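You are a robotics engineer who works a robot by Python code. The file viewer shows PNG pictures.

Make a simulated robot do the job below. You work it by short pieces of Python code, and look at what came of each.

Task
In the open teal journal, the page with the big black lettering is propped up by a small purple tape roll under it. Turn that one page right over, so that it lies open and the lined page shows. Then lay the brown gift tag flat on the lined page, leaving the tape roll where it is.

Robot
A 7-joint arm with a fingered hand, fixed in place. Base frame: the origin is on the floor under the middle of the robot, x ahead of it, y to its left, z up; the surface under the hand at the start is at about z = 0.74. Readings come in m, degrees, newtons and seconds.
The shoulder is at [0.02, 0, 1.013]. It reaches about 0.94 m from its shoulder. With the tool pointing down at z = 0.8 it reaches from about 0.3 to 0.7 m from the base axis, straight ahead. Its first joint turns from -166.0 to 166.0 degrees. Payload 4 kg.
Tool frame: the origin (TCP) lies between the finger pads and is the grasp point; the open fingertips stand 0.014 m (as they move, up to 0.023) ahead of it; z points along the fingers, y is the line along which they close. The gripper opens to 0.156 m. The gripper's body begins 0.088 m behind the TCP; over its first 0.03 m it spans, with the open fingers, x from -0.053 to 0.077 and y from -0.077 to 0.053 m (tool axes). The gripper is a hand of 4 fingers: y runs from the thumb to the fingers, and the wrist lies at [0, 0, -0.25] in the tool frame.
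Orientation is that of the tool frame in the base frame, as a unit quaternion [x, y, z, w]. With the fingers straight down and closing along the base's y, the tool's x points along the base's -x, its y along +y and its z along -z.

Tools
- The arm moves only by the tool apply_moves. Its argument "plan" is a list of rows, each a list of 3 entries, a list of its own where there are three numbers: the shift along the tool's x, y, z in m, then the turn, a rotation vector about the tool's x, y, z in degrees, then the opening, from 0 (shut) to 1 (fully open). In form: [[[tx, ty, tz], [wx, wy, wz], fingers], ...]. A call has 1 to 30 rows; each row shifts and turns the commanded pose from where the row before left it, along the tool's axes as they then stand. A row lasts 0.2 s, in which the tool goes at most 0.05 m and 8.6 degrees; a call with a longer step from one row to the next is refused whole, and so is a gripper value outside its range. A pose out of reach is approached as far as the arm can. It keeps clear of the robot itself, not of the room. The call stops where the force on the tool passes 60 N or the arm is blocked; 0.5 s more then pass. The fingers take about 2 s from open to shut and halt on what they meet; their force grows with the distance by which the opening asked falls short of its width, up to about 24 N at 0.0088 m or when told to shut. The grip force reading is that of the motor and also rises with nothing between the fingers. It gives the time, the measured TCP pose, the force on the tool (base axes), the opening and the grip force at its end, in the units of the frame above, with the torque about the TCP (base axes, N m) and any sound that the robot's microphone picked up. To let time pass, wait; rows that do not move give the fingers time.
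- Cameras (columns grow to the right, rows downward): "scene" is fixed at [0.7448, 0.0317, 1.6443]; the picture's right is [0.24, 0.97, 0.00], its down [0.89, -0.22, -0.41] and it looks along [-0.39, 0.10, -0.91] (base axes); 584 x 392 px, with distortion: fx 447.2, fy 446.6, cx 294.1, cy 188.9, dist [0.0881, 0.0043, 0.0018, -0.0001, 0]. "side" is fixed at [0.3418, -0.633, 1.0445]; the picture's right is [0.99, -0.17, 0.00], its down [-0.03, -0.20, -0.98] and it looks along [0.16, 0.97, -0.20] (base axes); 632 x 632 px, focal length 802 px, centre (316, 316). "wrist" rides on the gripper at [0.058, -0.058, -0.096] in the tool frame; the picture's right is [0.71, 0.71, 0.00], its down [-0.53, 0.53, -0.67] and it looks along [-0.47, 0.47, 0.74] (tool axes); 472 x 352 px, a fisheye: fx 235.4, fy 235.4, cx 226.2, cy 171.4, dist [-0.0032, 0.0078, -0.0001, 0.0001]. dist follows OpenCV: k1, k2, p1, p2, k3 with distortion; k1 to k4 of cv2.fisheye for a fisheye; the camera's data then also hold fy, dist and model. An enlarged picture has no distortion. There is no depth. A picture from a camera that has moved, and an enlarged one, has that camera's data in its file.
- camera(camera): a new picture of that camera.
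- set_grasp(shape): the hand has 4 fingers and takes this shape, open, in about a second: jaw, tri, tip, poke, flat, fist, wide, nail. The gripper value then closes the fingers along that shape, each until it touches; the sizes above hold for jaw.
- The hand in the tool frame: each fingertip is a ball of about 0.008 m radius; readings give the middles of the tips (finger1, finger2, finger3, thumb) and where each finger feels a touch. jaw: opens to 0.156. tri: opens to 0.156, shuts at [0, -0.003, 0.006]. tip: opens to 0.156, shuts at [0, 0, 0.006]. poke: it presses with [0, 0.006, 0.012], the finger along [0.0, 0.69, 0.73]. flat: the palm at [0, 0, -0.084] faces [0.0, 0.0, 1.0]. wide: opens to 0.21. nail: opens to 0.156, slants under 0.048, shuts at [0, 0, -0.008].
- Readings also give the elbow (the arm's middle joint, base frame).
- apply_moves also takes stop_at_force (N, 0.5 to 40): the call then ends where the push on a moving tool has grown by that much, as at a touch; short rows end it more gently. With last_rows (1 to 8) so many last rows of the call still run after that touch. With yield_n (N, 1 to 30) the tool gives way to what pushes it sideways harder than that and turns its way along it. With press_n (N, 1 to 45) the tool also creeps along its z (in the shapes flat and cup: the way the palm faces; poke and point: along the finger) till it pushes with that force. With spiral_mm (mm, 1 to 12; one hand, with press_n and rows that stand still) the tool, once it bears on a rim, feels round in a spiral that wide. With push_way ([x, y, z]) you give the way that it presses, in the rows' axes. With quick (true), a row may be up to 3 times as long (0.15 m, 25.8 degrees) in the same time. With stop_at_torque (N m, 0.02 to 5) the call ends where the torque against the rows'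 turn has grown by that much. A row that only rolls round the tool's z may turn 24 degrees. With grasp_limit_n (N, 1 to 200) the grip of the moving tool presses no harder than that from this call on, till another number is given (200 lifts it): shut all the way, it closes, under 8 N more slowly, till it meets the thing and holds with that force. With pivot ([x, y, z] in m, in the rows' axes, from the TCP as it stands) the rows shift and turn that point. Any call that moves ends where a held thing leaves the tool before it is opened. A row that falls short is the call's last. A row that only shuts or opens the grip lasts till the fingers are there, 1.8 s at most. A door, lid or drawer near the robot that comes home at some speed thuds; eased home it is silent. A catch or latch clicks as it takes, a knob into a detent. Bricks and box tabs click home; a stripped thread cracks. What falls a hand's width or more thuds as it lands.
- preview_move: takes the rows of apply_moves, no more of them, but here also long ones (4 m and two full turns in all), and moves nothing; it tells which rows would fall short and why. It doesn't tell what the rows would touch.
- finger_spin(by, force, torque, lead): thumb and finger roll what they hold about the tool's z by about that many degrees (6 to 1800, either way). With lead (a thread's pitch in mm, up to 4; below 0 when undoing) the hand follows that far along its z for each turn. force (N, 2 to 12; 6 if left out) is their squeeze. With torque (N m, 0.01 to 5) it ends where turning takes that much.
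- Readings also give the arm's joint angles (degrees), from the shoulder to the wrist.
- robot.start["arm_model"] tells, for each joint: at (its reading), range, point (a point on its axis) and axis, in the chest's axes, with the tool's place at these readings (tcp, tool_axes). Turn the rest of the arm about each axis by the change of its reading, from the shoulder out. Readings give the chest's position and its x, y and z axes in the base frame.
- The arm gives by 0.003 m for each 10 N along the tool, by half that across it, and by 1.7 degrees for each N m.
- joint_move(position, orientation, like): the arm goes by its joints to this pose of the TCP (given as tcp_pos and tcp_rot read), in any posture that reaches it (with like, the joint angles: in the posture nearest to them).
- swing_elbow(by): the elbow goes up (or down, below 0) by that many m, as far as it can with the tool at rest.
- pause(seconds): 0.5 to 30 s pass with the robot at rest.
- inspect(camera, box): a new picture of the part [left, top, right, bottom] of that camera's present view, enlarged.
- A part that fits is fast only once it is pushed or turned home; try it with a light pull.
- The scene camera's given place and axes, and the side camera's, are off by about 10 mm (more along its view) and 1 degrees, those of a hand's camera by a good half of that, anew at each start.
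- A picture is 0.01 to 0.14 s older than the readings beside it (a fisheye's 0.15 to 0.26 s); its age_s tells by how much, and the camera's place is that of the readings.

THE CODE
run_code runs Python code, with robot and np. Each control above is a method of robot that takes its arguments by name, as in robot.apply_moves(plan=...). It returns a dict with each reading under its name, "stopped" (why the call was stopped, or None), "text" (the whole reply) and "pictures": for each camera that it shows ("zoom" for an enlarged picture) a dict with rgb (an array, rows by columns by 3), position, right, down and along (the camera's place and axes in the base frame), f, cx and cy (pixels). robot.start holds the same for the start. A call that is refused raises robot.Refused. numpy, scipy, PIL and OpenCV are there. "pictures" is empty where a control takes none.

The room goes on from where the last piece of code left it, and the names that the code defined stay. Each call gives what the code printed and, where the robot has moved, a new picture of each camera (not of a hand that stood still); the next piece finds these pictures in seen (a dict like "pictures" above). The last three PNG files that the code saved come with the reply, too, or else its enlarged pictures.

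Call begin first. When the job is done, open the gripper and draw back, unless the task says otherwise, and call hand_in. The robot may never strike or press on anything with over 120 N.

Request:
begin()

```text
The code runs in /workdir/runs/start0.
clock: 0.0
tcp_pos: [0.3783, 0.4116, 1.0402]
tcp_rot: [0.0, 1.0, 0.0, 0.001]
wrist_force: [-0.6, 0.3, 0.7]
ft_torque: [0.02, 0.02, 0.01]
width: 0.1562
grip_force: 0.0
shape: jaw
fingertips: [[0.0866, 0.0004, 0.006], [0.0, 0.0859, 0.006], [-0.0861, -0.0002, 0.006], [-0.0002, -0.0858, 0.0054]]
joint angles: [-19.3, 33.0, 47.6, 69.2, 156.3, -87.3, 153.0]
elbow: [0.1992, 0.0911, 1.2721]
chest position: [0.0012, 0.001, 1.0132]
chest axes: [[1.0, 0.0, 0.0], [0.0, 1.0, 0.0], [0.0, 0.0, 1.0]]
at 0 s; pictures: scene, wrist, side
```

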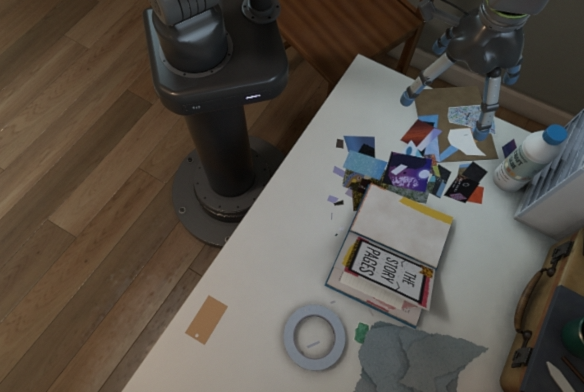

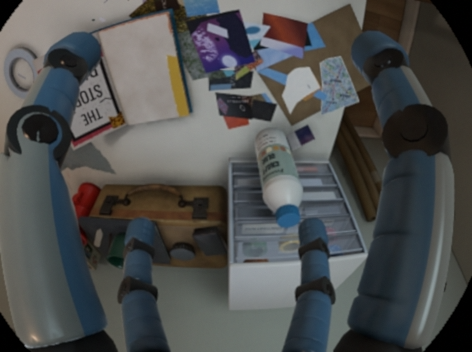

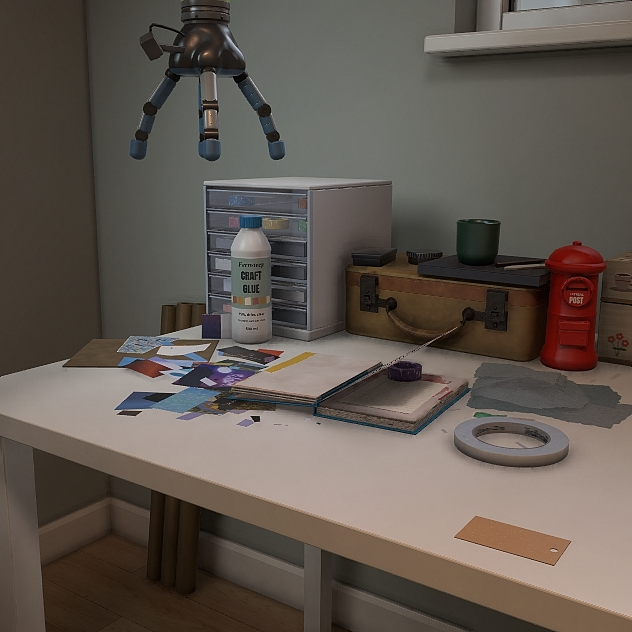

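```python
print(robot.start.keys())
print(robot.start["arm_model"])
from PIL import Image
def sv(p,name): Image.fromarray(np.asarray(p['rgb']).astype(np.uint8)).save(name)
r=robot.inspect(camera="scene",box=[310,170,470,340]); z1=r['pictures']['zoom']; sv(z1,'a.png'); print({k:v for k,v in z1.items() if k!='rgb'}, z1['rgb'].shape)
r=robot.inspect(camera="side",box=[290,310,490,450]); z2=r['pictures']['zoom']; sv(z2,'b.png'); print({k:v for k,v in z2.items() if k!='rgb'}, z2['rgb'].shape)
r=robot.inspect(camera="side",box=[430,490,600,600]); z3=r['pictures']['zoom']; sv(z3,'c.png')
for k,p in robot.start['pictures'].items(): print(k,{k:v for k,v in p.items() if k!='rgb'})
```

```text
dict_keys(['stopped', 'text', 'clock', 'tcp_pos', 'tcp_rot', 'wrist_force', 'ft_torque', 'width', 'grip_force', 'shape', 'fingertips', 'joint angles', 'elbow', 'chest position', 'chest axes', 'pictures', 'arm_model'])
{'at': [-19.29, 33.03, 47.56, 69.16, 156.25, -87.32, 152.99], 'range': [[-164.0, 164.0], [-84.0, 118.0], [-147.0, 147.0], [2.0, 147.0], [-164.0, 164.0], [-115.0, 55.0], [-172.0, 172.0]], 'point': [[0.02, 0.0, -0.1647], [0.02, 0.0, 0.0], [0.0703, 0.0176, 0.0819], [0.1984, 0.0916, 0.2593], [0.2654, 0.1899, 0.2881], [0.3779, 0.4103, 0.2768], [0.3779, 0.4104, 0.2068]], 'axis': [[0.0, 0.0, -1.0], [-0.3304, 0.9438, 0.0], [0.5144, 0.1801, 0.8384], [-0.807, 0.4325, 0.4023], [0.4541, 0.8898, -0.0455], [0.8907, -0.4546, 0.0], [0.0005, 0.001, -1.0]], 'slides': [False, False, False, False, False, False, False], 'tcp': [0.378, 0.4106, 0.0265], 'tool_axes': [[-1.0, 0.0005, -0.0005], [0.0005, 1.0, 0.001], [0.0005, 0.001, -1.0]]}
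{'position': array([0.7448, 0.0317, 1.6443]), 'right': array([0.2394, 0.9709, 0.    ]), 'down': array([ 0.8877, -0.2189, -0.4051]), 'along': array([-0.3933,  0.097 , -0.9143]), 'f': 1039.0, 'cx': 72.0, 'cy': 43.9, 'age_s': 0.045} (391, 584, 3)
{'position': array([ 0.3418, -0.633 ,  1.0445]), 'right': array([ 0.9863, -0.165 ,  0.    ]), 'down': array([-0.0334, -0.1994, -0.9793]), 'along': array([ 0.1616,  0.9659, -0.2022]), 'f': 2533.4, 'cx': 82.2, 'cy': 113.8, 'age_s': 0.037} (632, 632, 3)
scene {'position': array([0.7448, 0.0317, 1.6443]), 'right': array([0.2394, 0.9709, 0.    ]), 'down': array([ 0.8877, -0.2189, -0.4051]), 'along': array([-0.3933,  0.097 , -0.9143]), 'f': 447.2, 'cx': 294.1, 'cy': 188.9, 'fy': 446.6, 'dist': array([ 0.0881,  0.0043,  0.0018, -0.0001,  0.    ]), 'model': 'radial', 'age_s': 0.045}
wrist {'position': array([0.3211, 0.3526, 1.1349]), 'right': array([-7.068e-01,  7.075e-01,  5.000e-04]), 'down': array([0.5268, 0.5258, 0.668 ]), 'along': array([ 0.4722,  0.4724, -0.7442]), 'f': 235.4, 'cx': 226.2, 'cy': 171.4, 'fy': 235.4, 'dist': array([-0.0032,  0.0078, -0.0001,  0.0001]), 'model': 'fisheye', 'age_s': 0.226}
side {'position': array([ 0.3418, -0.633 ,  1.0445]), 'right': array([ 0.9863, -0.165 ,  0.    ]), 'down': array([-0.0334, -0.1994, -0.9793]), 'along': array([ 0.1616,  0.9659, -0.2022]), 'f': 801.7, 'cx': 316.0, 'cy': 316.0, 'age_s': 0.037}
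at 0 s; pictures: a.png, b.png, c.png
```

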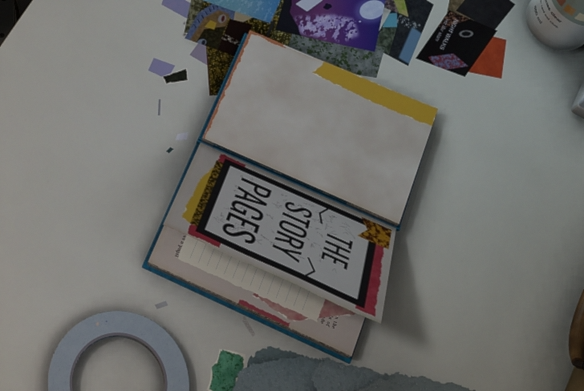

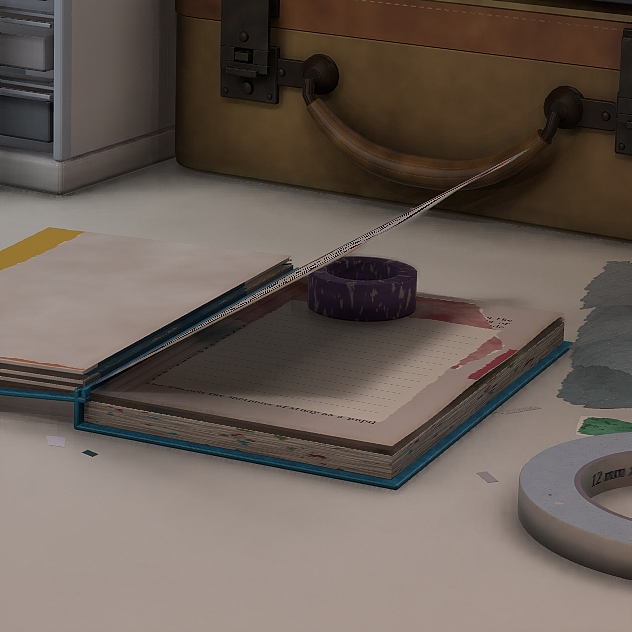

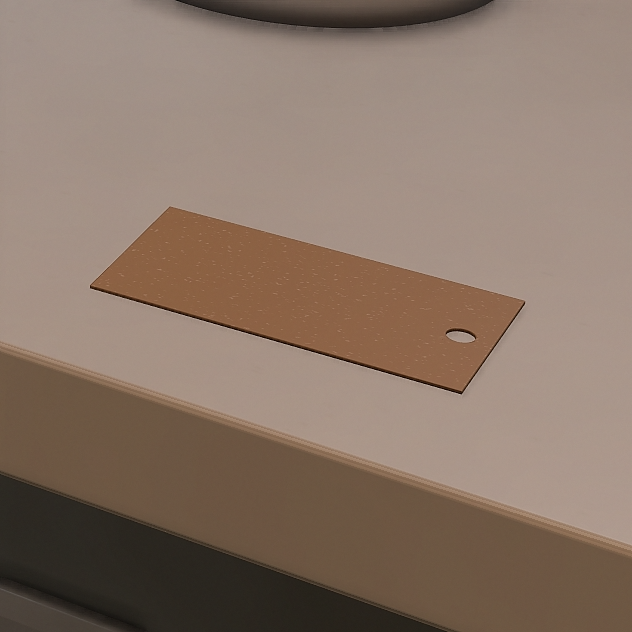

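```python
import cv2
from scipy.spatial.transform import Rotation as Rot
np.set_printoptions(precision=4,suppress=True)
def ray(p,u,v):
    f=p['f'];fy=p.get('fy',f)
    K=np.array([[f,0,p['cx']],[0,fy,p['cy']],[0,0,1.]])
    m=p.get('model')
    pt=np.array([[[u,v]]],float)
    if m=='fisheye': x,y=cv2.fisheye.undistortPoints(pt,K,np.array(p['dist'],float))[0,0]
    elif m=='radial': x,y=cv2.undistortPoints(pt,K,np.array(p['dist'],float))[0,0]
    else: x,y=(u-p['cx'])/f,(v-p['cy'])/fy
    d=np.array(p['along'])+x*np.array(p['right'])+y*np.array(p['down'])
    return np.array(p['position'],float),d/np.linalg.norm(d)
def onz(p,u,v,z):
    o,d=ray(p,u,v); return o+d*(z-o[2])/d[2]
def tri(*rays):
    A=np.zeros((3,3));b=np.zeros(3)
    for o,d in rays:
        M=np.eye(3)-np.outer(d,d);A+=M;b+=M@o
    X=np.linalg.solve(A,b)
    return X,[float(np.linalg.norm(np.cross(X-o,d))) for o,d in rays]
def proj(p,X):
    X=np.asarray(X,float)-np.array(p['position'])
    c=np.array([X@p['right'],X@p['down'],X@p['along']])
    f=p['f'];fy=p.get('fy',f)
    K=np.array([[f,0,p['cx']],[0,fy,p['cy']],[0,0,1.]])
    m=p.get('model')
    if m=='fisheye': return cv2.fisheye.projectPoints(c.reshape(1,1,3),np.zeros(3),np.zeros(3),K,np.array(p['dist'],float))[0][0,0]
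    if m=='radial': return cv2.projectPoints(c.reshape(1,1,3),np.zeros(3),np.zeros(3),K,np.array(p['dist'],float))[0][0,0]
    return np.array([p['cx']+f*c[0]/c[2],p['cy']+fy*c[1]/c[2]])
S0=robot.start['pictures']
print('cover near-right',tri(ray(z1,143,266),ray(z2,396,488)))
print('cover far-right',tri(ray(z1,352,363),ray(z2,572,345)))
print('spine near',tri(ray(z1,200,141),ray(z2,79,392)))
print('page far free',tri(ray(z1,381,322),ray(z2,533,147)))
print('left far spine',tri(ray(z1,399,223),ray(z2,290,257)))
print('left far out',tri(ray(z1,437,110),ray(z2,50,227)))
r=robot.inspect(camera="scene",box=[165,280,255,360]); z4=r['pictures']['zoom']; sv(z4,'a.png')
r=robot.inspect(camera="scene",box=[320,225,440,330]); z5=r['pictures']['zoom']; sv(z5,'b.png')
r=robot.inspect(camera="side",box=[365,315,475,425]); z6=r['pictures']['zoom']; sv(z6,'c.png')
```

```text
cover near-right (array([0.577 , 0.1359, 0.7529]), [0.001137881246341196, 0.0011378812463409375])
cover far-right (array([0.6941, 0.2832, 0.752 ]), [0.002722170690223869, 0.0027221706902239746])
spine near (array([0.484 , 0.2132, 0.7662]), [0.001821300092136209, 0.0018213000921360738])
page far free (array([0.6766, 0.2923, 0.8311]), [0.001144941356374534, 0.001144941356374523])
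left far spine (array([0.5967, 0.3555, 0.7732]), [0.002189159627407159, 0.002189159627407331])
left far out (array([0.5074, 0.4265, 0.7717]), [0.002766256738760369, 0.0027662567387603883])
at 0 s; pictures: a.png, b.png, c.png
```

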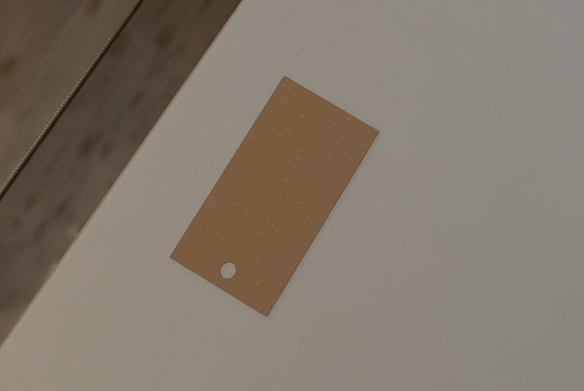

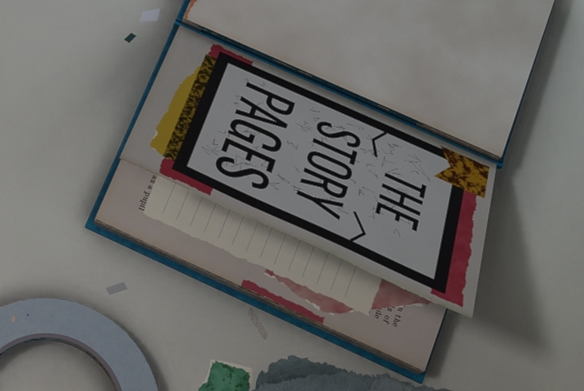

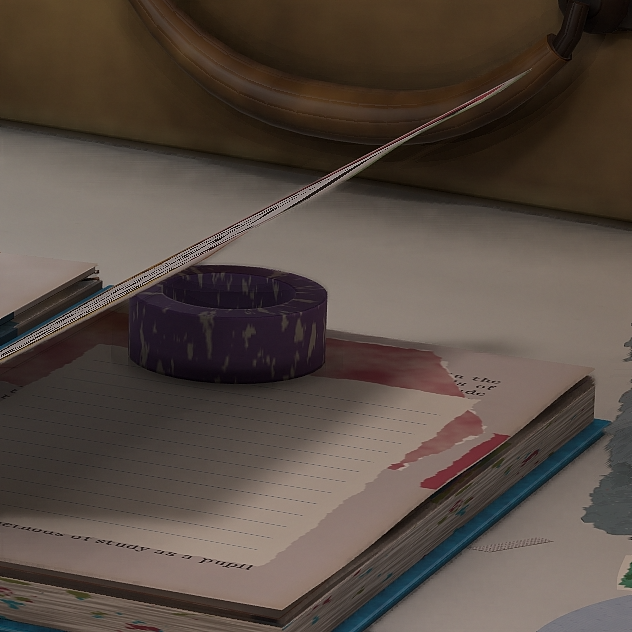

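```python
pairs=[((284,76),(170,207)),((380,131),None),((267,316),(525,301)),((170,257),(461,391))]
# side: (170,207) far-left ; (90,287) near-left ; (461,391) near-right; (525,301) far-right
T=[tri(ray(z4,284,76),ray(z3,90,287)),tri(ray(z4,380,131),ray(z3,170,207)),tri(ray(z4,267,316),ray(z3,525,301)),tri(ray(z4,170,257),ray(z3,461,391))]
for t in T: print(t)
for z in (0.74,0.75):
    print(z,[onz(z4,*q,z) for q in [(284,76),(380,131),(267,316),(170,257)]])
    print(' edge',onz(z4,243,0,z),onz(z4,0,349,z),onz(S0['scene'],358,54,z),onz(S0['scene'],122,392,z))
    print(' side',[onz(z3,*q,z) for q in [(90,287),(170,207),(525,301),(461,391)]], onz(z3,0,343,z),onz(z3,632,545,z))
print('page near free',tri(ray(z5,119,159),ray(z6,255,230)))
print('page far free',tri(ray(z5,473,317),ray(z6,531,69)))
print('roll', onz(z6,228,285,0.785), onz(z6,228,360,0.77))
print('stack near corner',tri(ray(z5,97,219),ray(z6,283,610)))
print('stack far corner',tri(ray(z5,421,369),ray(z6,596,368)))
```

```text
(array([ 0.5413, -0.09  ,  0.7534]), [0.0010777254565941343, 0.0010777254565940782])
(array([ 0.5713, -0.0568,  0.7531]), [0.0012678732255815776, 0.001267873225581466])
(array([ 0.6283, -0.1105,  0.7532]), [0.0021217032081955476, 0.002121703208195345])
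(array([ 0.5983, -0.1433,  0.7537]), [0.0019217259758466155, 0.0019217259758464056])
0.74 [array([ 0.5393, -0.0922,  0.74  ]), array([ 0.5699, -0.0586,  0.74  ]), array([ 0.6284, -0.1137,  0.74  ]), array([ 0.5978, -0.1469,  0.74  ])]
 edge [ 0.5049 -0.1034  0.74  ] [ 0.6158 -0.2151  0.74  ] [0.0315 0.374  0.74  ] [ 0.6689 -0.2676  0.74  ]
 side [array([ 0.5496, -0.0642,  0.74  ]), array([ 0.5806, -0.03  ,  0.74  ]), array([ 0.6394, -0.0856,  0.74  ]), array([ 0.6087, -0.1191,  0.74  ])] [ 0.523  -0.0847  0.74  ] [ 0.6145 -0.1766  0.74  ]
0.75 [array([ 0.5416, -0.0908,  0.75  ]), array([ 0.5719, -0.0576,  0.75  ]), array([ 0.6297, -0.1121,  0.75  ]), array([ 0.5994, -0.1449,  0.75  ])]
 edge [ 0.5076 -0.1019  0.75  ] [ 0.6173 -0.2124  0.75  ] [0.0394 0.3702 0.75  ] [ 0.6697 -0.2642  0.75  ]
 side [array([ 0.5428, -0.0829,  0.75  ]), array([ 0.5727, -0.0498,  0.75  ]), array([ 0.6296, -0.1036,  0.75  ]), array([ 0.5999, -0.136 ,  0.75  ])] [ 0.517  -0.1027  0.75  ] [ 0.6055 -0.1916  0.75  ]
page near free (array([0.5688, 0.1487, 0.8368]), [0.002317579504171353, 0.0023175795041712657])
page far free (array([0.6763, 0.2932, 0.8301]), [0.0020711551701324523, 0.002071155170132577])
roll [0.6083 0.2951 0.785 ] [0.607  0.2891 0.77  ]
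stack near corner (array([0.5773, 0.1406, 0.7658]), [0.0015112706929717515, 0.0015112706929718102])
stack far corner (array([0.6887, 0.2791, 0.7666]), [0.0023847190289726862, 0.0023847190289726016])
at 0 s; pictures: none, as the robot has not moved
```

```python
ST={'last':robot.start,'grip':1.0}
def pose(r=None):
    r=r or ST['last']; return np.array(r['tcp_pos'],float),Rot.from_quat(r['tcp_rot'])
ST['cmd']=pose()
def show(r,full=False):
    ST['last']=r
    if full: print(r['text']); return
    p,R=pose(r)
    print('stop',r['stopped'],'pos',p,'F',r['wrist_force'],'T',r['ft_torque'],'w',r['width'],'gf',r['grip_force'],'J',r['joint angles'], {k:v for k,v in r.items() if 'touch' in k or 'sound' in k})
def rows_for(wps,start=None,step=0.03,rstep=6.0,g0=None):
    p,R=start or pose()
    g=ST['grip'] if g0 is None else g0
    rows=[]
    for wp in wps:
        p1,R1=np.array(wp[0],float),wp[1]
        g1=wp[2] if len(wp)>2 else g
        rv=(R.inv()*R1).as_rotvec()
        n=int(max(1,np.ceil(np.linalg.norm(p1-p)/step),np.ceil(np.degrees(np.linalg.norm(rv))/rstep)))
        pp,RR=p,R
        for i in range(1,n+1):
            pi=p+(p1-p)*i/n; Ri=R*Rot.from_rotvec(rv*i/n)
            rows.append([RR.inv().apply(pi-pp).tolist(),np.degrees((RR.inv()*Ri).as_rotvec()).tolist(),float(g+(g1-g)*i/n)])
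            pp,RR=pi,Ri
        p,R,g=p1,R1,g1
    return rows
def go(wps,step=0.03,rstep=6.0,full=False,**kw):
    rows=rows_for(wps,step=step,rstep=rstep)
    for i in range(0,len(rows),30):
        r=robot.apply_moves(plan=rows[i:i+30],**kw)
        ST['grip']=rows[i:i+30][-1][2]
        show(r,full)
        if r['stopped']: break
    return r
def prev(wps,start=None):
    rows=rows_for(wps,start=start,step=0.2,rstep=40)
    r=robot.preview_move(plan=rows); print(r['text'])
def frame(z,y):
    z=np.array(z,float);z/=np.linalg.norm(z);y=np.array(y,float);y=y-z*(y@z);y/=np.linalg.norm(y)
    return Rot.from_matrix(np.c_[np.cross(y,z),y,z])
r=robot.set_grasp(shape='poke'); show(r,True)
r=robot.inspect(camera="side",box=[110,0,310,200]); sv(r['pictures']['zoom'],'a.png')
```

```text
clock: 1.6
tcp_pos: [0.3783, 0.4116, 1.0403]
tcp_rot: [0.0, 1.0, 0.0, 0.001]
wrist_force: [0.6, -0.1, 0.0]
ft_torque: [-0.01, -0.01, -0.02]
width: 0.0
grip_force: 0.0
shape: poke
fingertips: [[0.022, -0.0003, -0.0314], [0.0008, 0.0208, -0.0289], [-0.0209, 0.0003, -0.0317], [-0.0001, 0.0013, 0.0063]]
joint angles: [-19.3, 33.0, 47.6, 69.2, 156.3, -87.3, 153.0]
elbow: [0.1992, 0.0911, 1.2721]
chest position: [0.0012, 0.001, 1.0132]
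chest axes: [[1.0, 0.0, 0.0], [0.0, 1.0, 0.0], [0.0, 0.0, 1.0]]
at 2 s; pictures: scene, wrist, side, a.png
```

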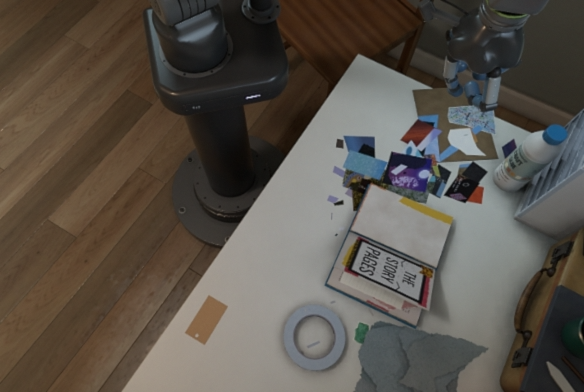

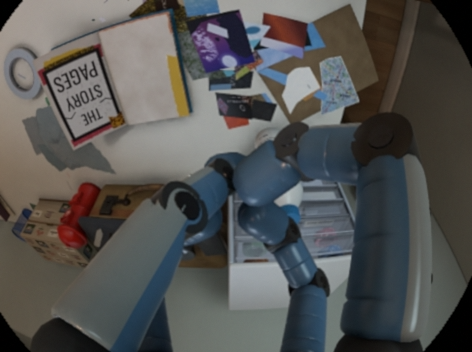

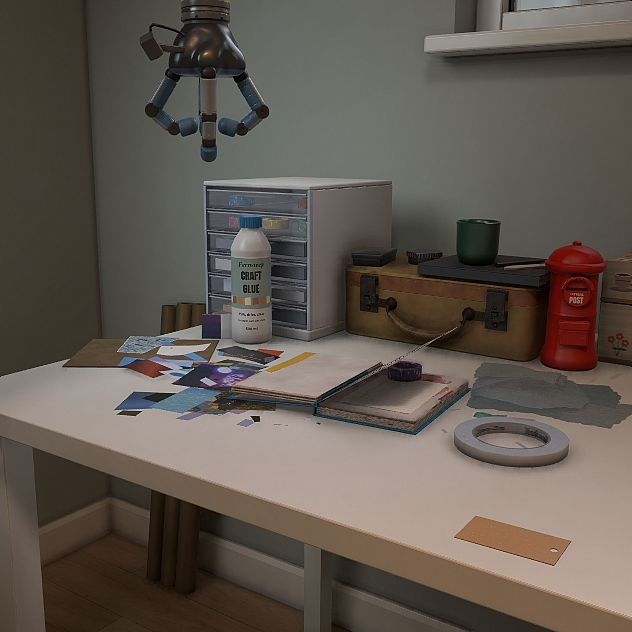

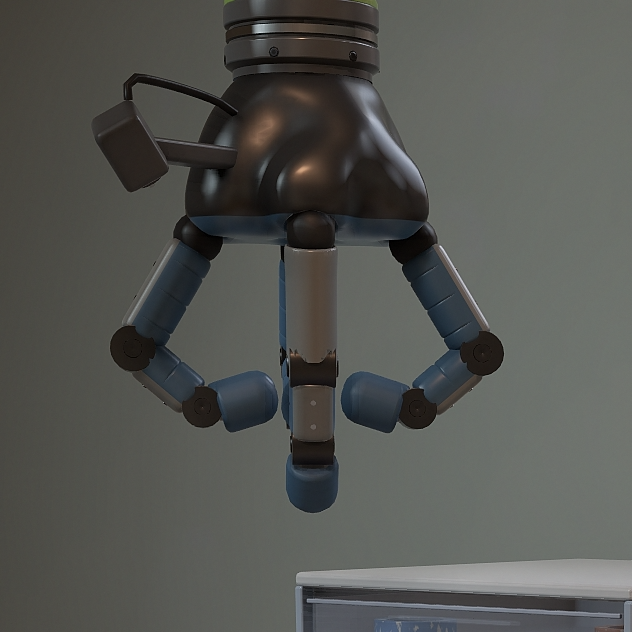

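```python
ST['grip']=0.0
Rd=Rot.from_quat([0,1,0,0])
W=[]
def snap(cam='wrist'):
    r=robot.camera(camera=cam); p=r['pictures'][cam]; return p
def zoom(cam,box,name):
    r=robot.inspect(camera=cam,box=box); p=r['pictures']['zoom']; sv(p,name); return p
def zat(cam,X,half,name,p=None):
    p=p or snap(cam); u,v=proj(p,X); h,w=p['rgb'].shape[:2]; hv=half*h/w
    return zoom(cam,[int(max(0,u-half)),int(max(0,v-hv)),int(min(w,u+half)),int(min(h,v+hv))],name)
r=go([([0.56,0.24,1.0],Rd)])
robot.pause(seconds=0.5)
w1=snap(); 
wz1=zoom('wrist',[110,0,340,170],'a.png')
```

```text
stop None pos [0.5599 0.2374 0.9985] F [-0.1, 0.4, 0.2] T [-0.02, -0.03, 0.01] w 0.0 gf 0.1 J [2.1, 44.3, 50.2, 60.2, 147.6, -88.1, 129.7] {}
at 4 s; pictures: scene, wrist, side, a.png
```

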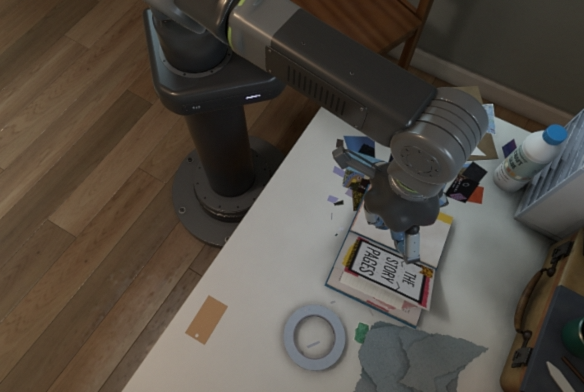

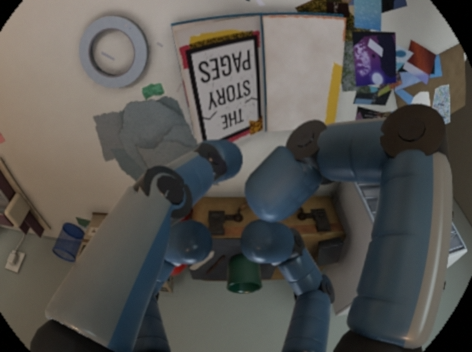

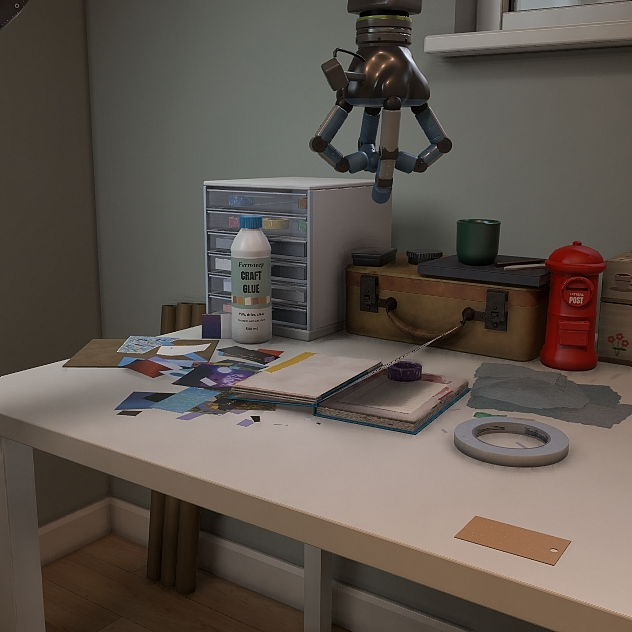

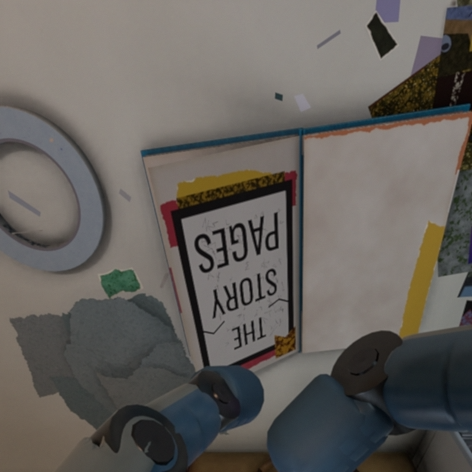

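```python
def tips(r=None):
    r=r or ST['last']; p,R=pose(r); return p+R.apply(np.array(r['fingertips']))
CAL=[]
zz=zat('side',tips()[3],50,'a.png'); print(tips()[3],proj(zz,tips()[3])); CAL.append((zz,tips()[3]))
r=go([([0.52,0.04,0.90],Rd),([0.52,0.04,0.785],Rd)])
r=go([([0.52,0.04,0.735],Rd)],step=0.004,stop_at_force=2.0,full=True)
print(tips())
zz=zat('side',tips()[3],50,'b.png'); print(tips()[3],proj(zz,tips()[3])); CAL.append((zz,tips()[3]))
zz=zat('scene',tips()[3],50,'c.png'); print(tips()[3],proj(zz,tips()[3])); CAL.append((zz,tips()[3]))
```

```text
[0.5599 0.2372 0.9916] [320.4086 318.1004]
stop None pos [0.5203 0.0405 0.7841] F [0.1, -0.8, 0.5] T [0.04, -0.01, 0.04] w 0.0 gf 0.1 J [32.3, 45.3, 48.3, 99.8, 139.3, -54.2, 122.8] {}
clock: 9.8
tcp_pos: [0.5186, 0.0406, 0.7562]
tcp_rot: [0.0, 1.0, 0.0, 0.001]
wrist_force: [-0.8, -0.5, 1.2]
ft_torque: [-0.02, 0.0, 0.02]
width: 0.0
grip_force: 0.1
shape: poke
fingertips: [[0.0229, 0.0003, -0.0319], [0.0007, 0.0231, -0.0319], [-0.023, -0.0001, -0.0322], [0.0, -0.0002, 0.0069]]
touch: [-, -, -, [-0.0004, 0.0007, 0.0146]]
joint angles: [30.5, 47.8, 45.7, 100.2, 137.1, -51.1, 124.3]
elbow: [0.2553, -0.1068, 1.2134]
joints allow a turn about the tool's z of: [60.0, -310.0]
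chest position: [0.0012, 0.001, 1.0132]
chest axes: [[1.0, 0.0, 0.0], [0.0, 1.0, 0.0], [0.0, 0.0, 1.0]]
stopped in row 10: the force on the tool changed by as much as was asked; the commanded pose now lies on the row's line, as far along as the tool got
[[0.4956 0.0409 0.7881]
 [0.5178 0.0637 0.7881]
 [0.5415 0.0405 0.7884]
 [0.5186 0.0404 0.7493]]
[0.5186 0.0404 0.7493] [320.2371 319.8505]
[0.5186 0.0404 0.7493] [294.7184 198.5965]
at 10 s; pictures: scene, wrist, side, a.png, b.png, c.png
```

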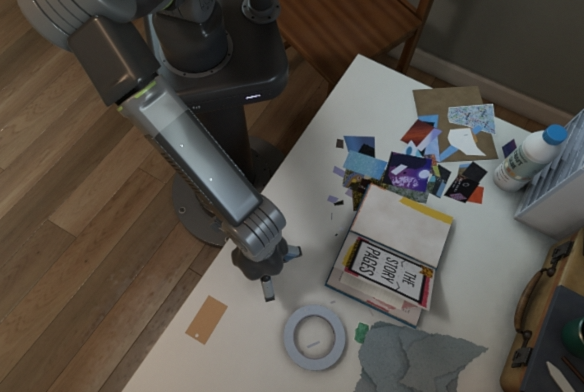

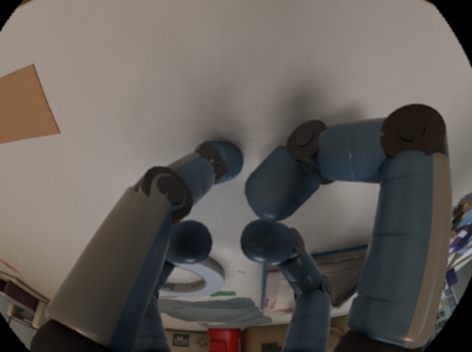

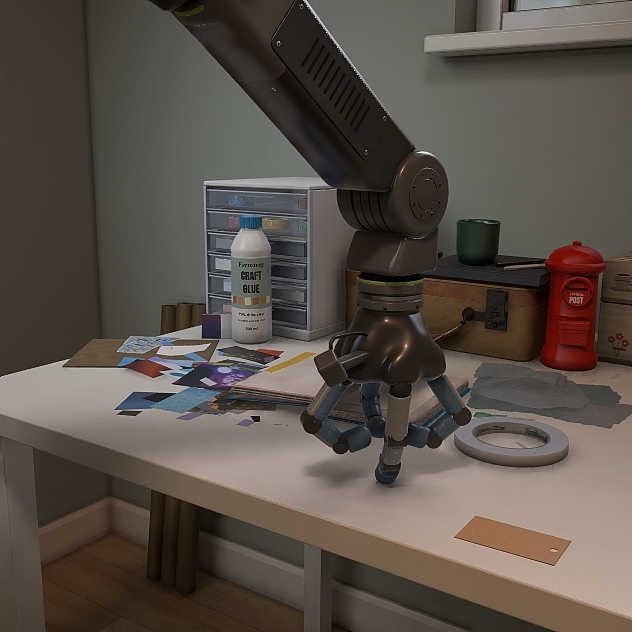

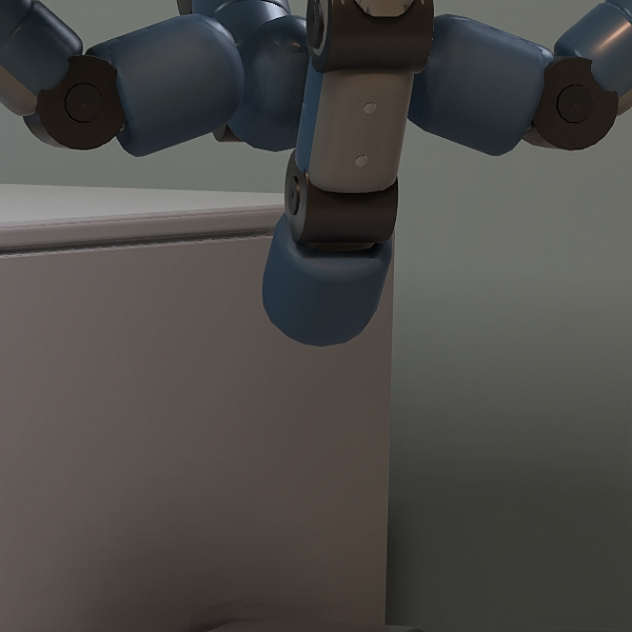

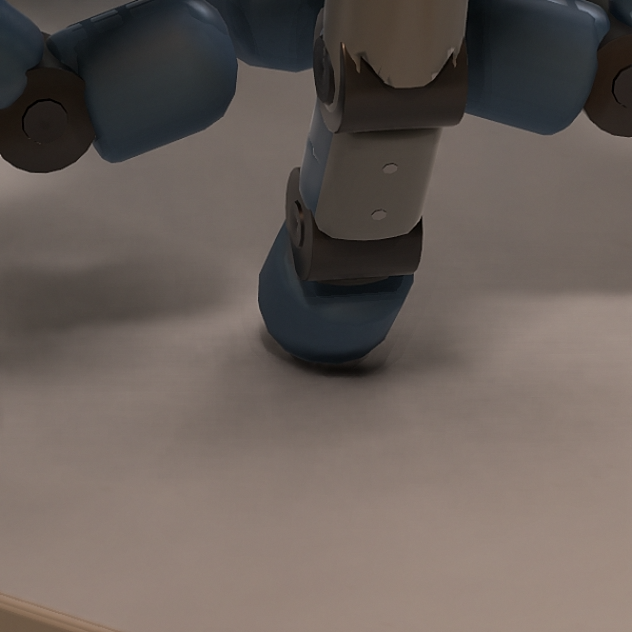

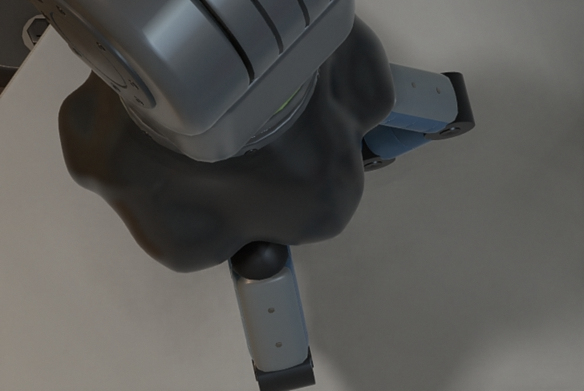

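```python
ZT=0.7416
def yaw(a): return Rot.from_euler('z',a,degrees=True)*Rd
VW=[]
def view(p,R):
    go([(p,R)]); r=robot.pause(seconds=0.6); ST['last']=r
    w=snap(); z=zoom('wrist',[116,0,336,164],'tmp.png'); VW.append((w,z,pose(r))); return z
go([([0.52,0.04,0.86],Rd)])
zs=[]
for p,a in [([0.60,-0.075,0.86],0),([0.57,-0.07,0.84],70),([0.56,-0.09,0.87],140),([0.59,-0.11,0.85],200)]:
    zs.append(view(p,yaw(a))['rgb'])
print([z.shape for z in zs])
Image.fromarray(np.vstack([np.hstack(zs[:2]),np.hstack(zs[2:])]).astype(np.uint8)).save('a.png')
import os; os.remove('tmp.png')
```

```text
stop None pos [0.5228 0.0411 0.8605] F [0.7, -0.6, -0.1] T [0.03, -0.01, -0.02] w 0.0 gf 0.1 J [35.1, 38.7, 53.0, 97.0, 145.9, -62.2, 118.6] {}
stop None pos [ 0.5967 -0.0764  0.8621] F [0.5, -0.4, -0.7] T [0.02, 0.0, -0.02] w 0.0 gf 0.0 J [37.0, 49.4, 48.2, 76.2, 143.3, -70.2, 103.1] {}
stop None pos [ 0.5719 -0.0702  0.8362] F [0.0, 0.0, -0.4] T [-0.02, -0.01, 0.02] w 0.0 gf 0.0 J [45.6, 54.1, 60.5, 84.7, 131.4, -69.9, 41.9] {}
stop None pos [ 0.561 -0.088  0.873] F [-1.0, -0.2, 1.0] T [0.04, 0.03, 0.04] w 0.0 gf 0.1 J [53.4, 58.5, 73.5, 85.3, 123.5, -78.7, -26.4] {}
stop None pos [ 0.5895 -0.1101  0.8499] F [-0.6, -0.5, -0.7] T [-0.04, -0.01, 0.0] w 0.0 gf 0.0 J [50.8, 67.5, 76.3, 76.7, 115.1, -83.2, -88.7] {}
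[(472, 472, 3), (472, 472, 3), (472, 472, 3), (472, 472, 3)]
at 23 s; pictures: scene, wrist, side, a.png
```

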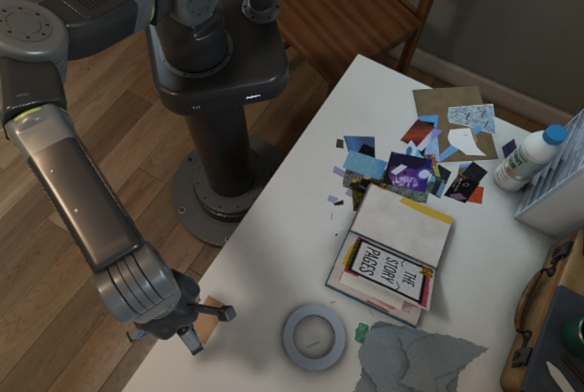

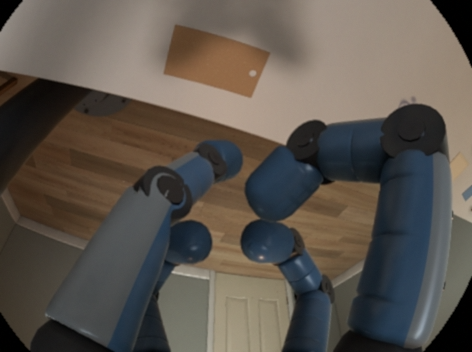

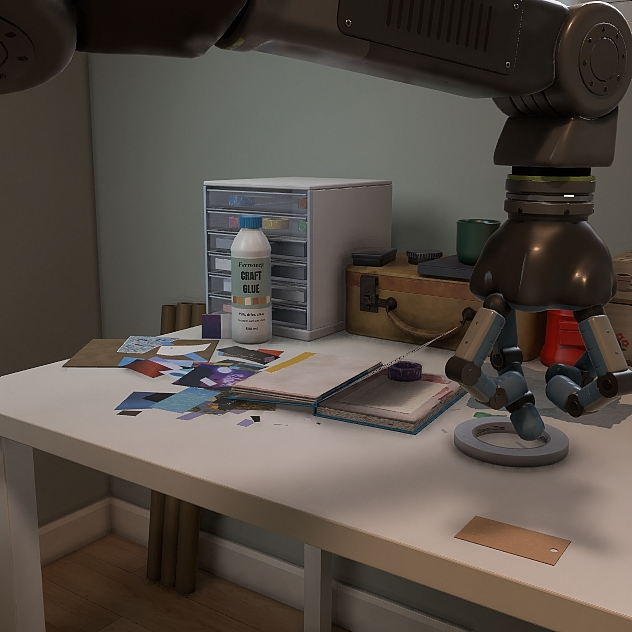

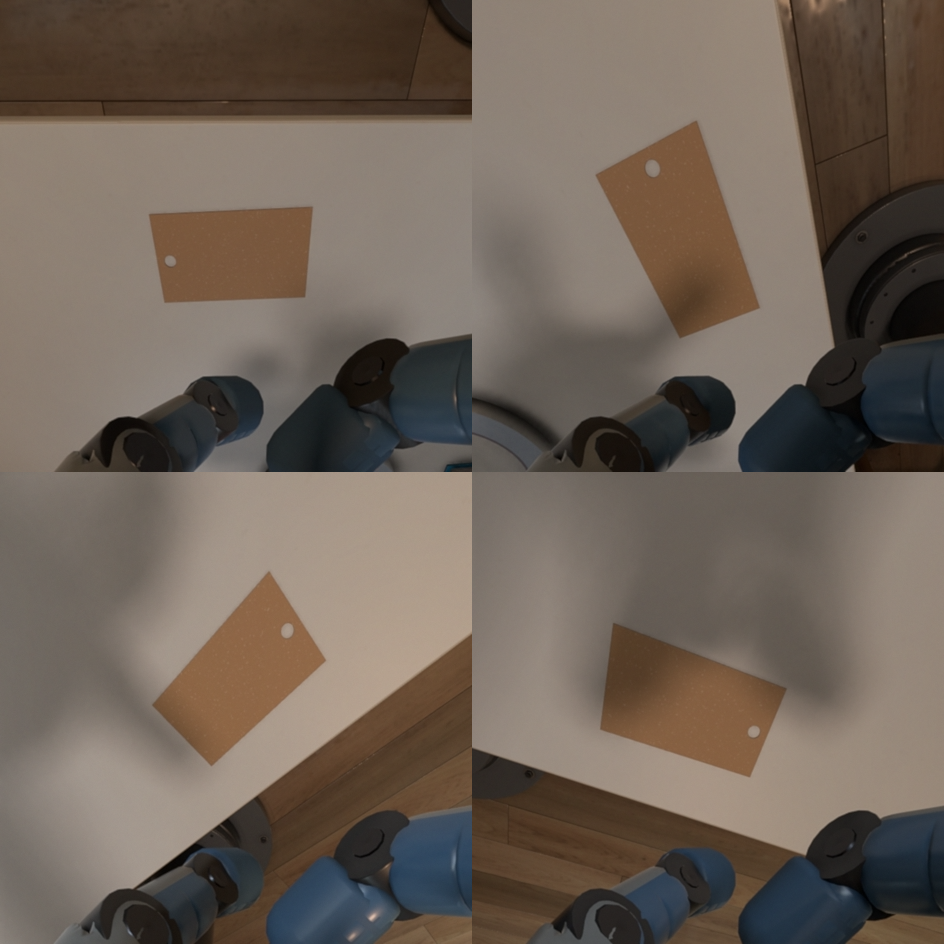

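```python
from scipy.optimize import least_squares
obs=[[(312,207),(305,297),(165,302),(149,214)],[(288,308),(208,338),(124,175),(225,121)],[(212,294),(152,233),(269,99),(326,188)],[(128,257),(141,151),(315,216),(278,305)]]
def corrw(p,Rt,x):
    q=dict(p); dR=Rt*Rot.from_rotvec(x[3:6])*Rt.inv()
    q['position']=np.array(p['position'])+Rt.apply(x[:3])
    for k in('right','down','along'): q[k]=dR.apply(p[k])
    return q
def res(x):
    e=[]
    for (w,z,(pp,Rt)),o in zip(VW,obs):
        q=corrw(z,Rt,x[:6])
        for i in range(4): e+=list(proj(q,[x[6+2*i],x[7+2*i],ZT+0.001])-o[i])
    return np.r_[e,x[:3]/0.005,x[3:6]/0.01]
x0=np.r_[np.zeros(6),.545,-.08,.575,-.045,.633,-.1,.6,-.133]
s=least_squares(res,x0); XW=s.x[:6]; print(XW[:3],np.degrees(XW[3:]),s.fun)
TAG=np.c_[s.x[6:].reshape(4,2),np.full(4,ZT+.001)]; print(TAG,[np.linalg.norm(TAG[i]-TAG[i-1]) for i in range(4)])
def cw(p,R=None): return corrw(p,R or pose()[1],XW)
E=[]
for i,pts in enumerate([[(0,116),(471,114)],[(308,0),(362,340)],[(471,163),(150,400)],[(0,277),(328,382)]]):
    for q in pts: E.append(onz(cw(VW[i][1],VW[i][2][1]),*q,ZT))
E=np.array(E); print(E, E[:,:2]@np.array([.7071,.7071]))
q=cw(wz1,Rd)
print('cover corner',onz(q,141,150,ZT+.003),'spine near',onz(q,301,130,ZT+.015),'left near',onz(q,471,104,ZT+.015), 'spine far',onz(q,300,353,ZT+.02))
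print('page near free',tri(ray(q,147,168),ray(z6,255,230)))
print('page near free',tri(ray(q,147,168),ray(z5,119,159)))
```

```text
[-0.0027 -0.0007  0.0062] [-0.5286 -0.4305 -1.3191] [ 2.1115 -0.2556  1.4403 -0.5607  1.2331 -0.4203  1.902  -0.2266 -0.5653
 -0.9129 -0.6239 -0.0906 -1.5419 -0.6519 -0.7914 -1.696  -1.8774 -0.0286
 -2.1437  0.0789 -1.3918  0.1776 -1.1419  0.6808  1.9785  1.0806  1.4816
  1.2141 -0.0603  1.628   0.3251  0.1466 -0.5379 -0.1398  1.239  -0.9226
 -0.7513 -2.3023]
[[ 0.546  -0.0748  0.7426]
 [ 0.5759 -0.0405  0.7426]
 [ 0.6364 -0.0941  0.7426]
 [ 0.6064 -0.1282  0.7426]] [np.float64(0.08065183435858064), np.float64(0.04552398896298468), np.float64(0.08086311837474541), np.float64(0.04546143610333987)]
[[ 0.6235 -0.1961  0.7416]
 [ 0.4765 -0.0569  0.7416]
 [ 0.5946 -0.1674  0.7416]
 [ 0.4988 -0.0761  0.7416]
 [ 0.6246 -0.1956  0.7416]
 [ 0.459  -0.0354  0.7416]
 [ 0.4774 -0.0558  0.7416]
 [ 0.6186 -0.191   0.7416]] [0.3022 0.2967 0.3021 0.2989 0.3033 0.2996 0.2981 0.3024]
cover corner [0.5845 0.1547 0.7446] spine near [0.487  0.2297 0.7566] left near [0.3913 0.3013 0.7566] spine far [0.6029 0.3813 0.7616]
page near free (array([0.5729, 0.168 , 0.8302]), [0.003778971321575187, 0.0037789713215752355])
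page near free (array([0.5671, 0.16  , 0.8242]), [0.009242013888203136, 0.009242013888203093])
at 23 s; pictures: none, as the robot has not moved
```

```python
def corr(p,x):
    q=dict(p); dR=Rot.from_rotvec(x[3:6]); q['position']=np.array(p['position'])+x[:3]
    for k in('right','down','along'): q[k]=dR.apply(p[k])
    return q
wq=cw(wz1,Rd)
feats={
 'green':([('w',wq,(279,97)),('c',z5,(130,38)),('s',z2,(90,454))],ZT),
 'lilac':([('w',wq,(301,102)),('c',z5,(150,16)),('s',z2,(55,441))],ZT),
 'grey':([('w',wq,(125,195)),('c',z5,(117,288)),('s',z2,(487,477))],ZT),
 'cover':([('w',wq,(141,150)),('c',z5,(85,227)),('s',z2,(396,485))],None),
 'lfs':([('w',wq,(302,352)),('c',z5,(500,160)),('s',z2,(290,257))],None),
 'pfar':([('c',z5,(473,317)),('s',z6,(531,69))],None),
 'pnear':([('w',wq,(147,168)),('c',z5,(119,159))],None),
 'stn':([('c',z5,(97,219)),('s',z6,(283,610))],None),
 'stf':([('c',z5,(421,369)),('s',z6,(596,368))],None),
 'lfo':([('c',z1,(437,110)),('s',z2,(50,227))],None),
 'spn':([('w',wq,(301,130)),('c',z5,(181,22)),('s',z2,(80,391))],None),
}
known=[('c',z4,q,TAG[i]) for i,q in enumerate([(284,76),(380,131),(267,316),(170,257)])]+[('s',z3,q,TAG[i]) for i,q in enumerate([(90,287),(170,207),(525,301),(461,391)])]
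known+=[('s',CAL[0][0],(319,299),CAL[0][1]),('s',CAL[1][0],(322,309),CAL[1][1])]
names=list(feats)
def res2(x):
    C={'c':x[:6],'s':x[6:12],'w':np.zeros(6)}; e=[]
    for k,p,q,X in known:
        d=np.linalg.norm(X-p['position']); e+=list((proj(corr(p,C[k]),X)-q)*d/p['f']/0.001)
    for i,n in enumerate(names):
        X=x[12+3*i:15+3*i]
        for k,p,q in feats[n][0]:
            d=np.linalg.norm(X-p['position']); e+=list((proj(corr(p,C[k]),X)-q)*d/p['f']/(0.002 if k=='w' else 0.001))
        if feats[n][1]: e.append((X[2]-feats[n][1])/0.0005)
    return np.r_[e,x[:3]/.01,x[3:6]/.017,x[6:9]/.01,x[9:12]/.017]
x0=np.r_[np.zeros(12),np.concatenate([tri(*[ray(p,*q) for k,p,q in feats[n][0]])[0] for n in names])]
s=least_squares(res2,x0); XC=s.x[:6];XS=s.x[6:12]; print(XC,XS,np.round(s.fun,1))
F={n:s.x[12+3*i:15+3*i] for i,n in enumerate(names)}
for n in F: print(n,F[n])
cc=lambda p:corr(p,XC); cs=lambda p:corr(p,XS)
```

```text
[ 0.004   0.0065  0.0026  0.0138 -0.0028  0.0057] [-0.0023 -0.0008  0.0035 -0.008  -0.0018 -0.0019] [-0.9 -0.9 -0.2 -1.5  1.1  0.1  0.1  0.7 -0.5  0.6 -1.4  0.1  0.3 -0.3
  1.2  0.4  0.4  0.1 -0.7 -1.3  0.8 -0.1 -0.1  0.5  0.1  0.2  0.2  1.2
  0.4 -0.4  0.4  0.2  0.6  0.3  0.6 -1.7  0.7  0.5  0.3 -0.2  0.1  0.5
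 -1.2  0.6  0.2  0.5 -0.2 -1.5 -0.4  0.5 -1.   0.4  0.2 -0.1  0.5 -0.5
 -0.1 -0.1 -0.3  0.2  0.  -0.   0.1 -0.1 -0.  -0.1  0.5 -0.5 -0.1  0.
 -0.   0.   0.   1.3  1.5 -1.4 -0.1  0.3  0.   0.4  0.7  0.3  0.8 -0.2
  0.3 -0.2 -0.1  0.3 -0.5 -0.1 -0.1]
green [0.4855 0.2063 0.7417]
lilac [0.4754 0.2205 0.7418]
grey [0.6178 0.1627 0.7416]
cover [0.5828 0.1543 0.7439]
lfs [0.6018 0.3784 0.7624]
pfar [0.6822 0.3143 0.8217]
pnear [0.5695 0.1683 0.8282]
stn [0.5822 0.1595 0.7559]
stf [0.6953 0.301  0.7563]
lfo [0.5095 0.4512 0.7607]
spn [0.4866 0.2326 0.7566]
at 23 s; pictures: none, as the robot has not moved
```

```python
H0=np.array([0.4866,0.2326,0.759]); sd=np.array([0.620,0.785,0]); sd/=np.linalg.norm(sd); ad=np.array([sd[1],-sd[0],0]); up=np.array([0,0,1.])
def J(s,a,z): return H0+s*sd+a*ad+z*up
def toJ(X): X=np.asarray(X)-H0; return np.array([X@sd,X@ad,X@up])
def Rlean(la,ls):
    la,ls=np.radians([la,ls])
    z=(-up*np.cos(la)-ad*np.sin(la))*np.cos(ls)+sd*np.sin(ls)
    y=-ad*np.cos(la)+up*np.sin(la)
    return frame(z,y)
TH=np.array([0,0,0.007])
def ppose(theta,r,off,s,la,ls):
    t=np.radians(theta); X=J(s,r*np.cos(t)+off*np.sin(t),r*np.sin(t)-off*np.cos(t)); R=Rlean(la,ls)
    return (X-R.apply(TH),R)
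P1=ppose(33,0.15,0.02,0.03,20,12)
path=[([0.58,-0.05,0.90],yaw(126)),([0.58,0.08,0.92],yaw(52)),(P1[0]+[0,0,0.07],P1[1]),P1]
arc=[ppose(33,0.107,0.02,0.03,20,12)]+[ppose(t,0.107,0.0095,0.03,np.interp(t,[33,90,170],[20,0,-25]),12) for t in range(40,171,20)]
prev(path+arc)
```

```text
every row is in reach
fingertips at the last pose, as now bent (base frame): [[0.401, 0.3, 0.833], [0.397, 0.332, 0.829], [0.426, 0.337, 0.842], [0.43, 0.316, 0.803]]
at 23 s; pictures: scene, wrist, side
```

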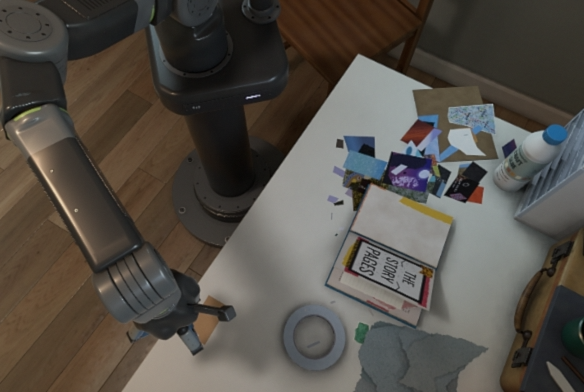

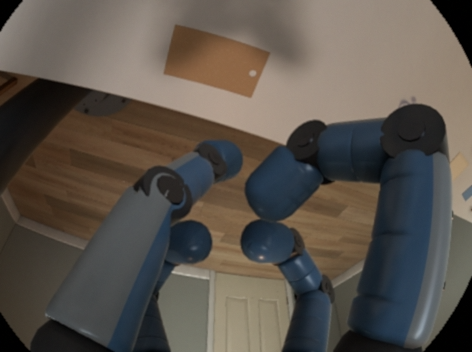

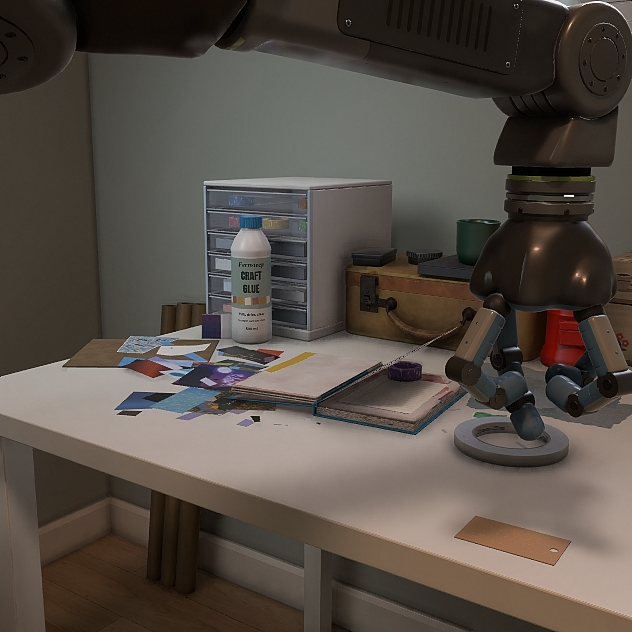

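```python
go(path[:3]); go([P1],step=0.015)
print(toJ(tips()))
zz=zoom('side',[300,270,500,470],'a.png')
```

```text
stop None pos [0.6146 0.1665 0.8988] F [-0.8, -0.5, 0.5] T [0.02, -0.01, -0.02] w 0.0 gf 0.2 J [21.2, 66.2, 68.2, 56.6, 144.5, -83.2, 67.9] {}
stop None pos [0.6101 0.1692 0.8291] F [-0.2, 0.4, -0.7] T [0.01, -0.01, 0.0] w 0.0 gf 0.0 J [22.7, 70.5, 65.9, 62.0, 142.5, -75.1, 67.8] {}
[[-0.0024  0.0194  0.0424  0.0283]
 [ 0.1449  0.1252  0.1488  0.1341]
 [ 0.0949  0.1072  0.1042  0.0637]]
at 31 s; pictures: scene, wrist, side, a.png
```

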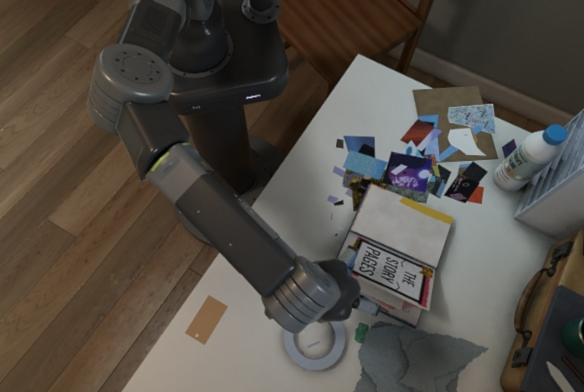

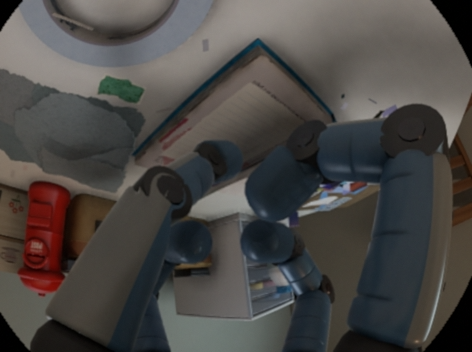

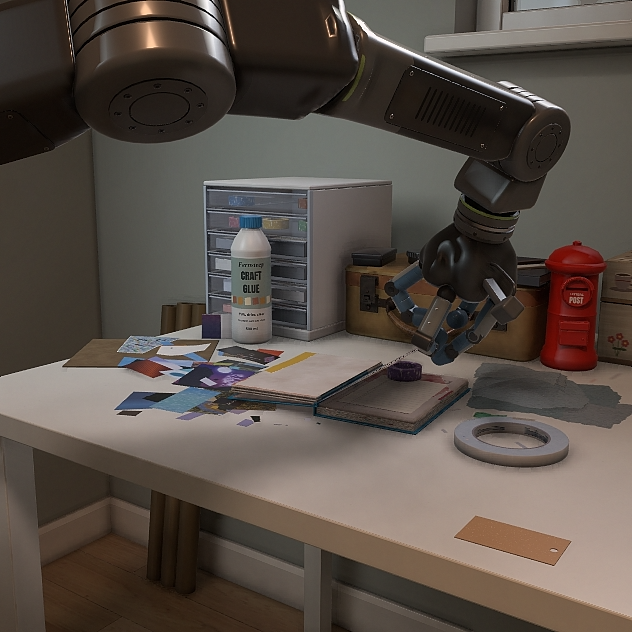

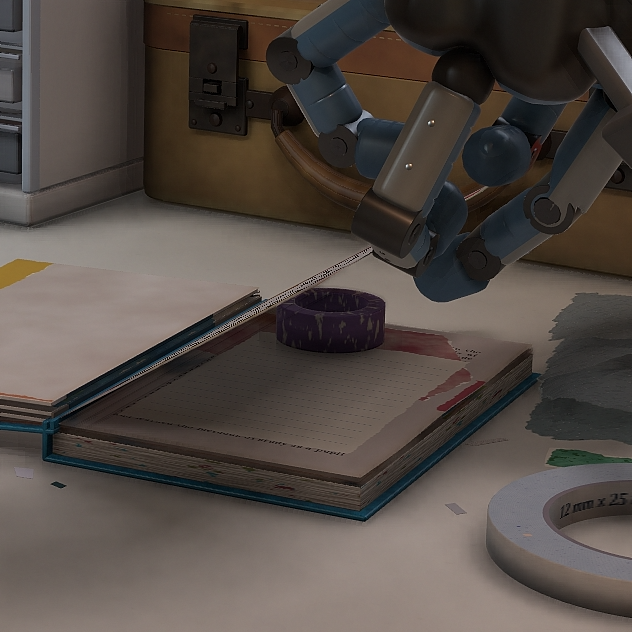

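```python
go([ppose(33,0.135,0.016,0.023,20,10),ppose(33,0.109,0.016,0.023,20,10)],step=0.008)
print(toJ(tips()[3]))
zz=zoom('side',[300,270,500,470],'a.png')
go([ppose(t,0.109,0.0095,0.023,np.interp(t,[33,90,170],[20,0,-25]),10) for t in (36,40,44,48)],step=0.006)
print(toJ(tips()[3]))
zz=zoom('side',[300,270,500,470],'b.png')
```

```text
stop None pos [0.5831 0.1887 0.813 ] F [0.1, 0.5, 0.3] T [-0.01, -0.01, -0.02] w 0.0 gf 0.1 J [23.3, 69.2, 65.2, 69.2, 141.8, -71.6, 71.3] {}
[0.0266 0.1008 0.0476]
stop None pos [0.5639 0.1986 0.8413] F [-0.7, 0.3, 0.3] T [0.02, -0.01, 0.02] w 0.0 gf 0.1 J [24.6, 62.2, 65.8, 77.5, 140.5, -68.8, 76.8] {}
[0.0224 0.0802 0.0757]
at 35 s; pictures: scene, wrist, side, a.png, b.png
```

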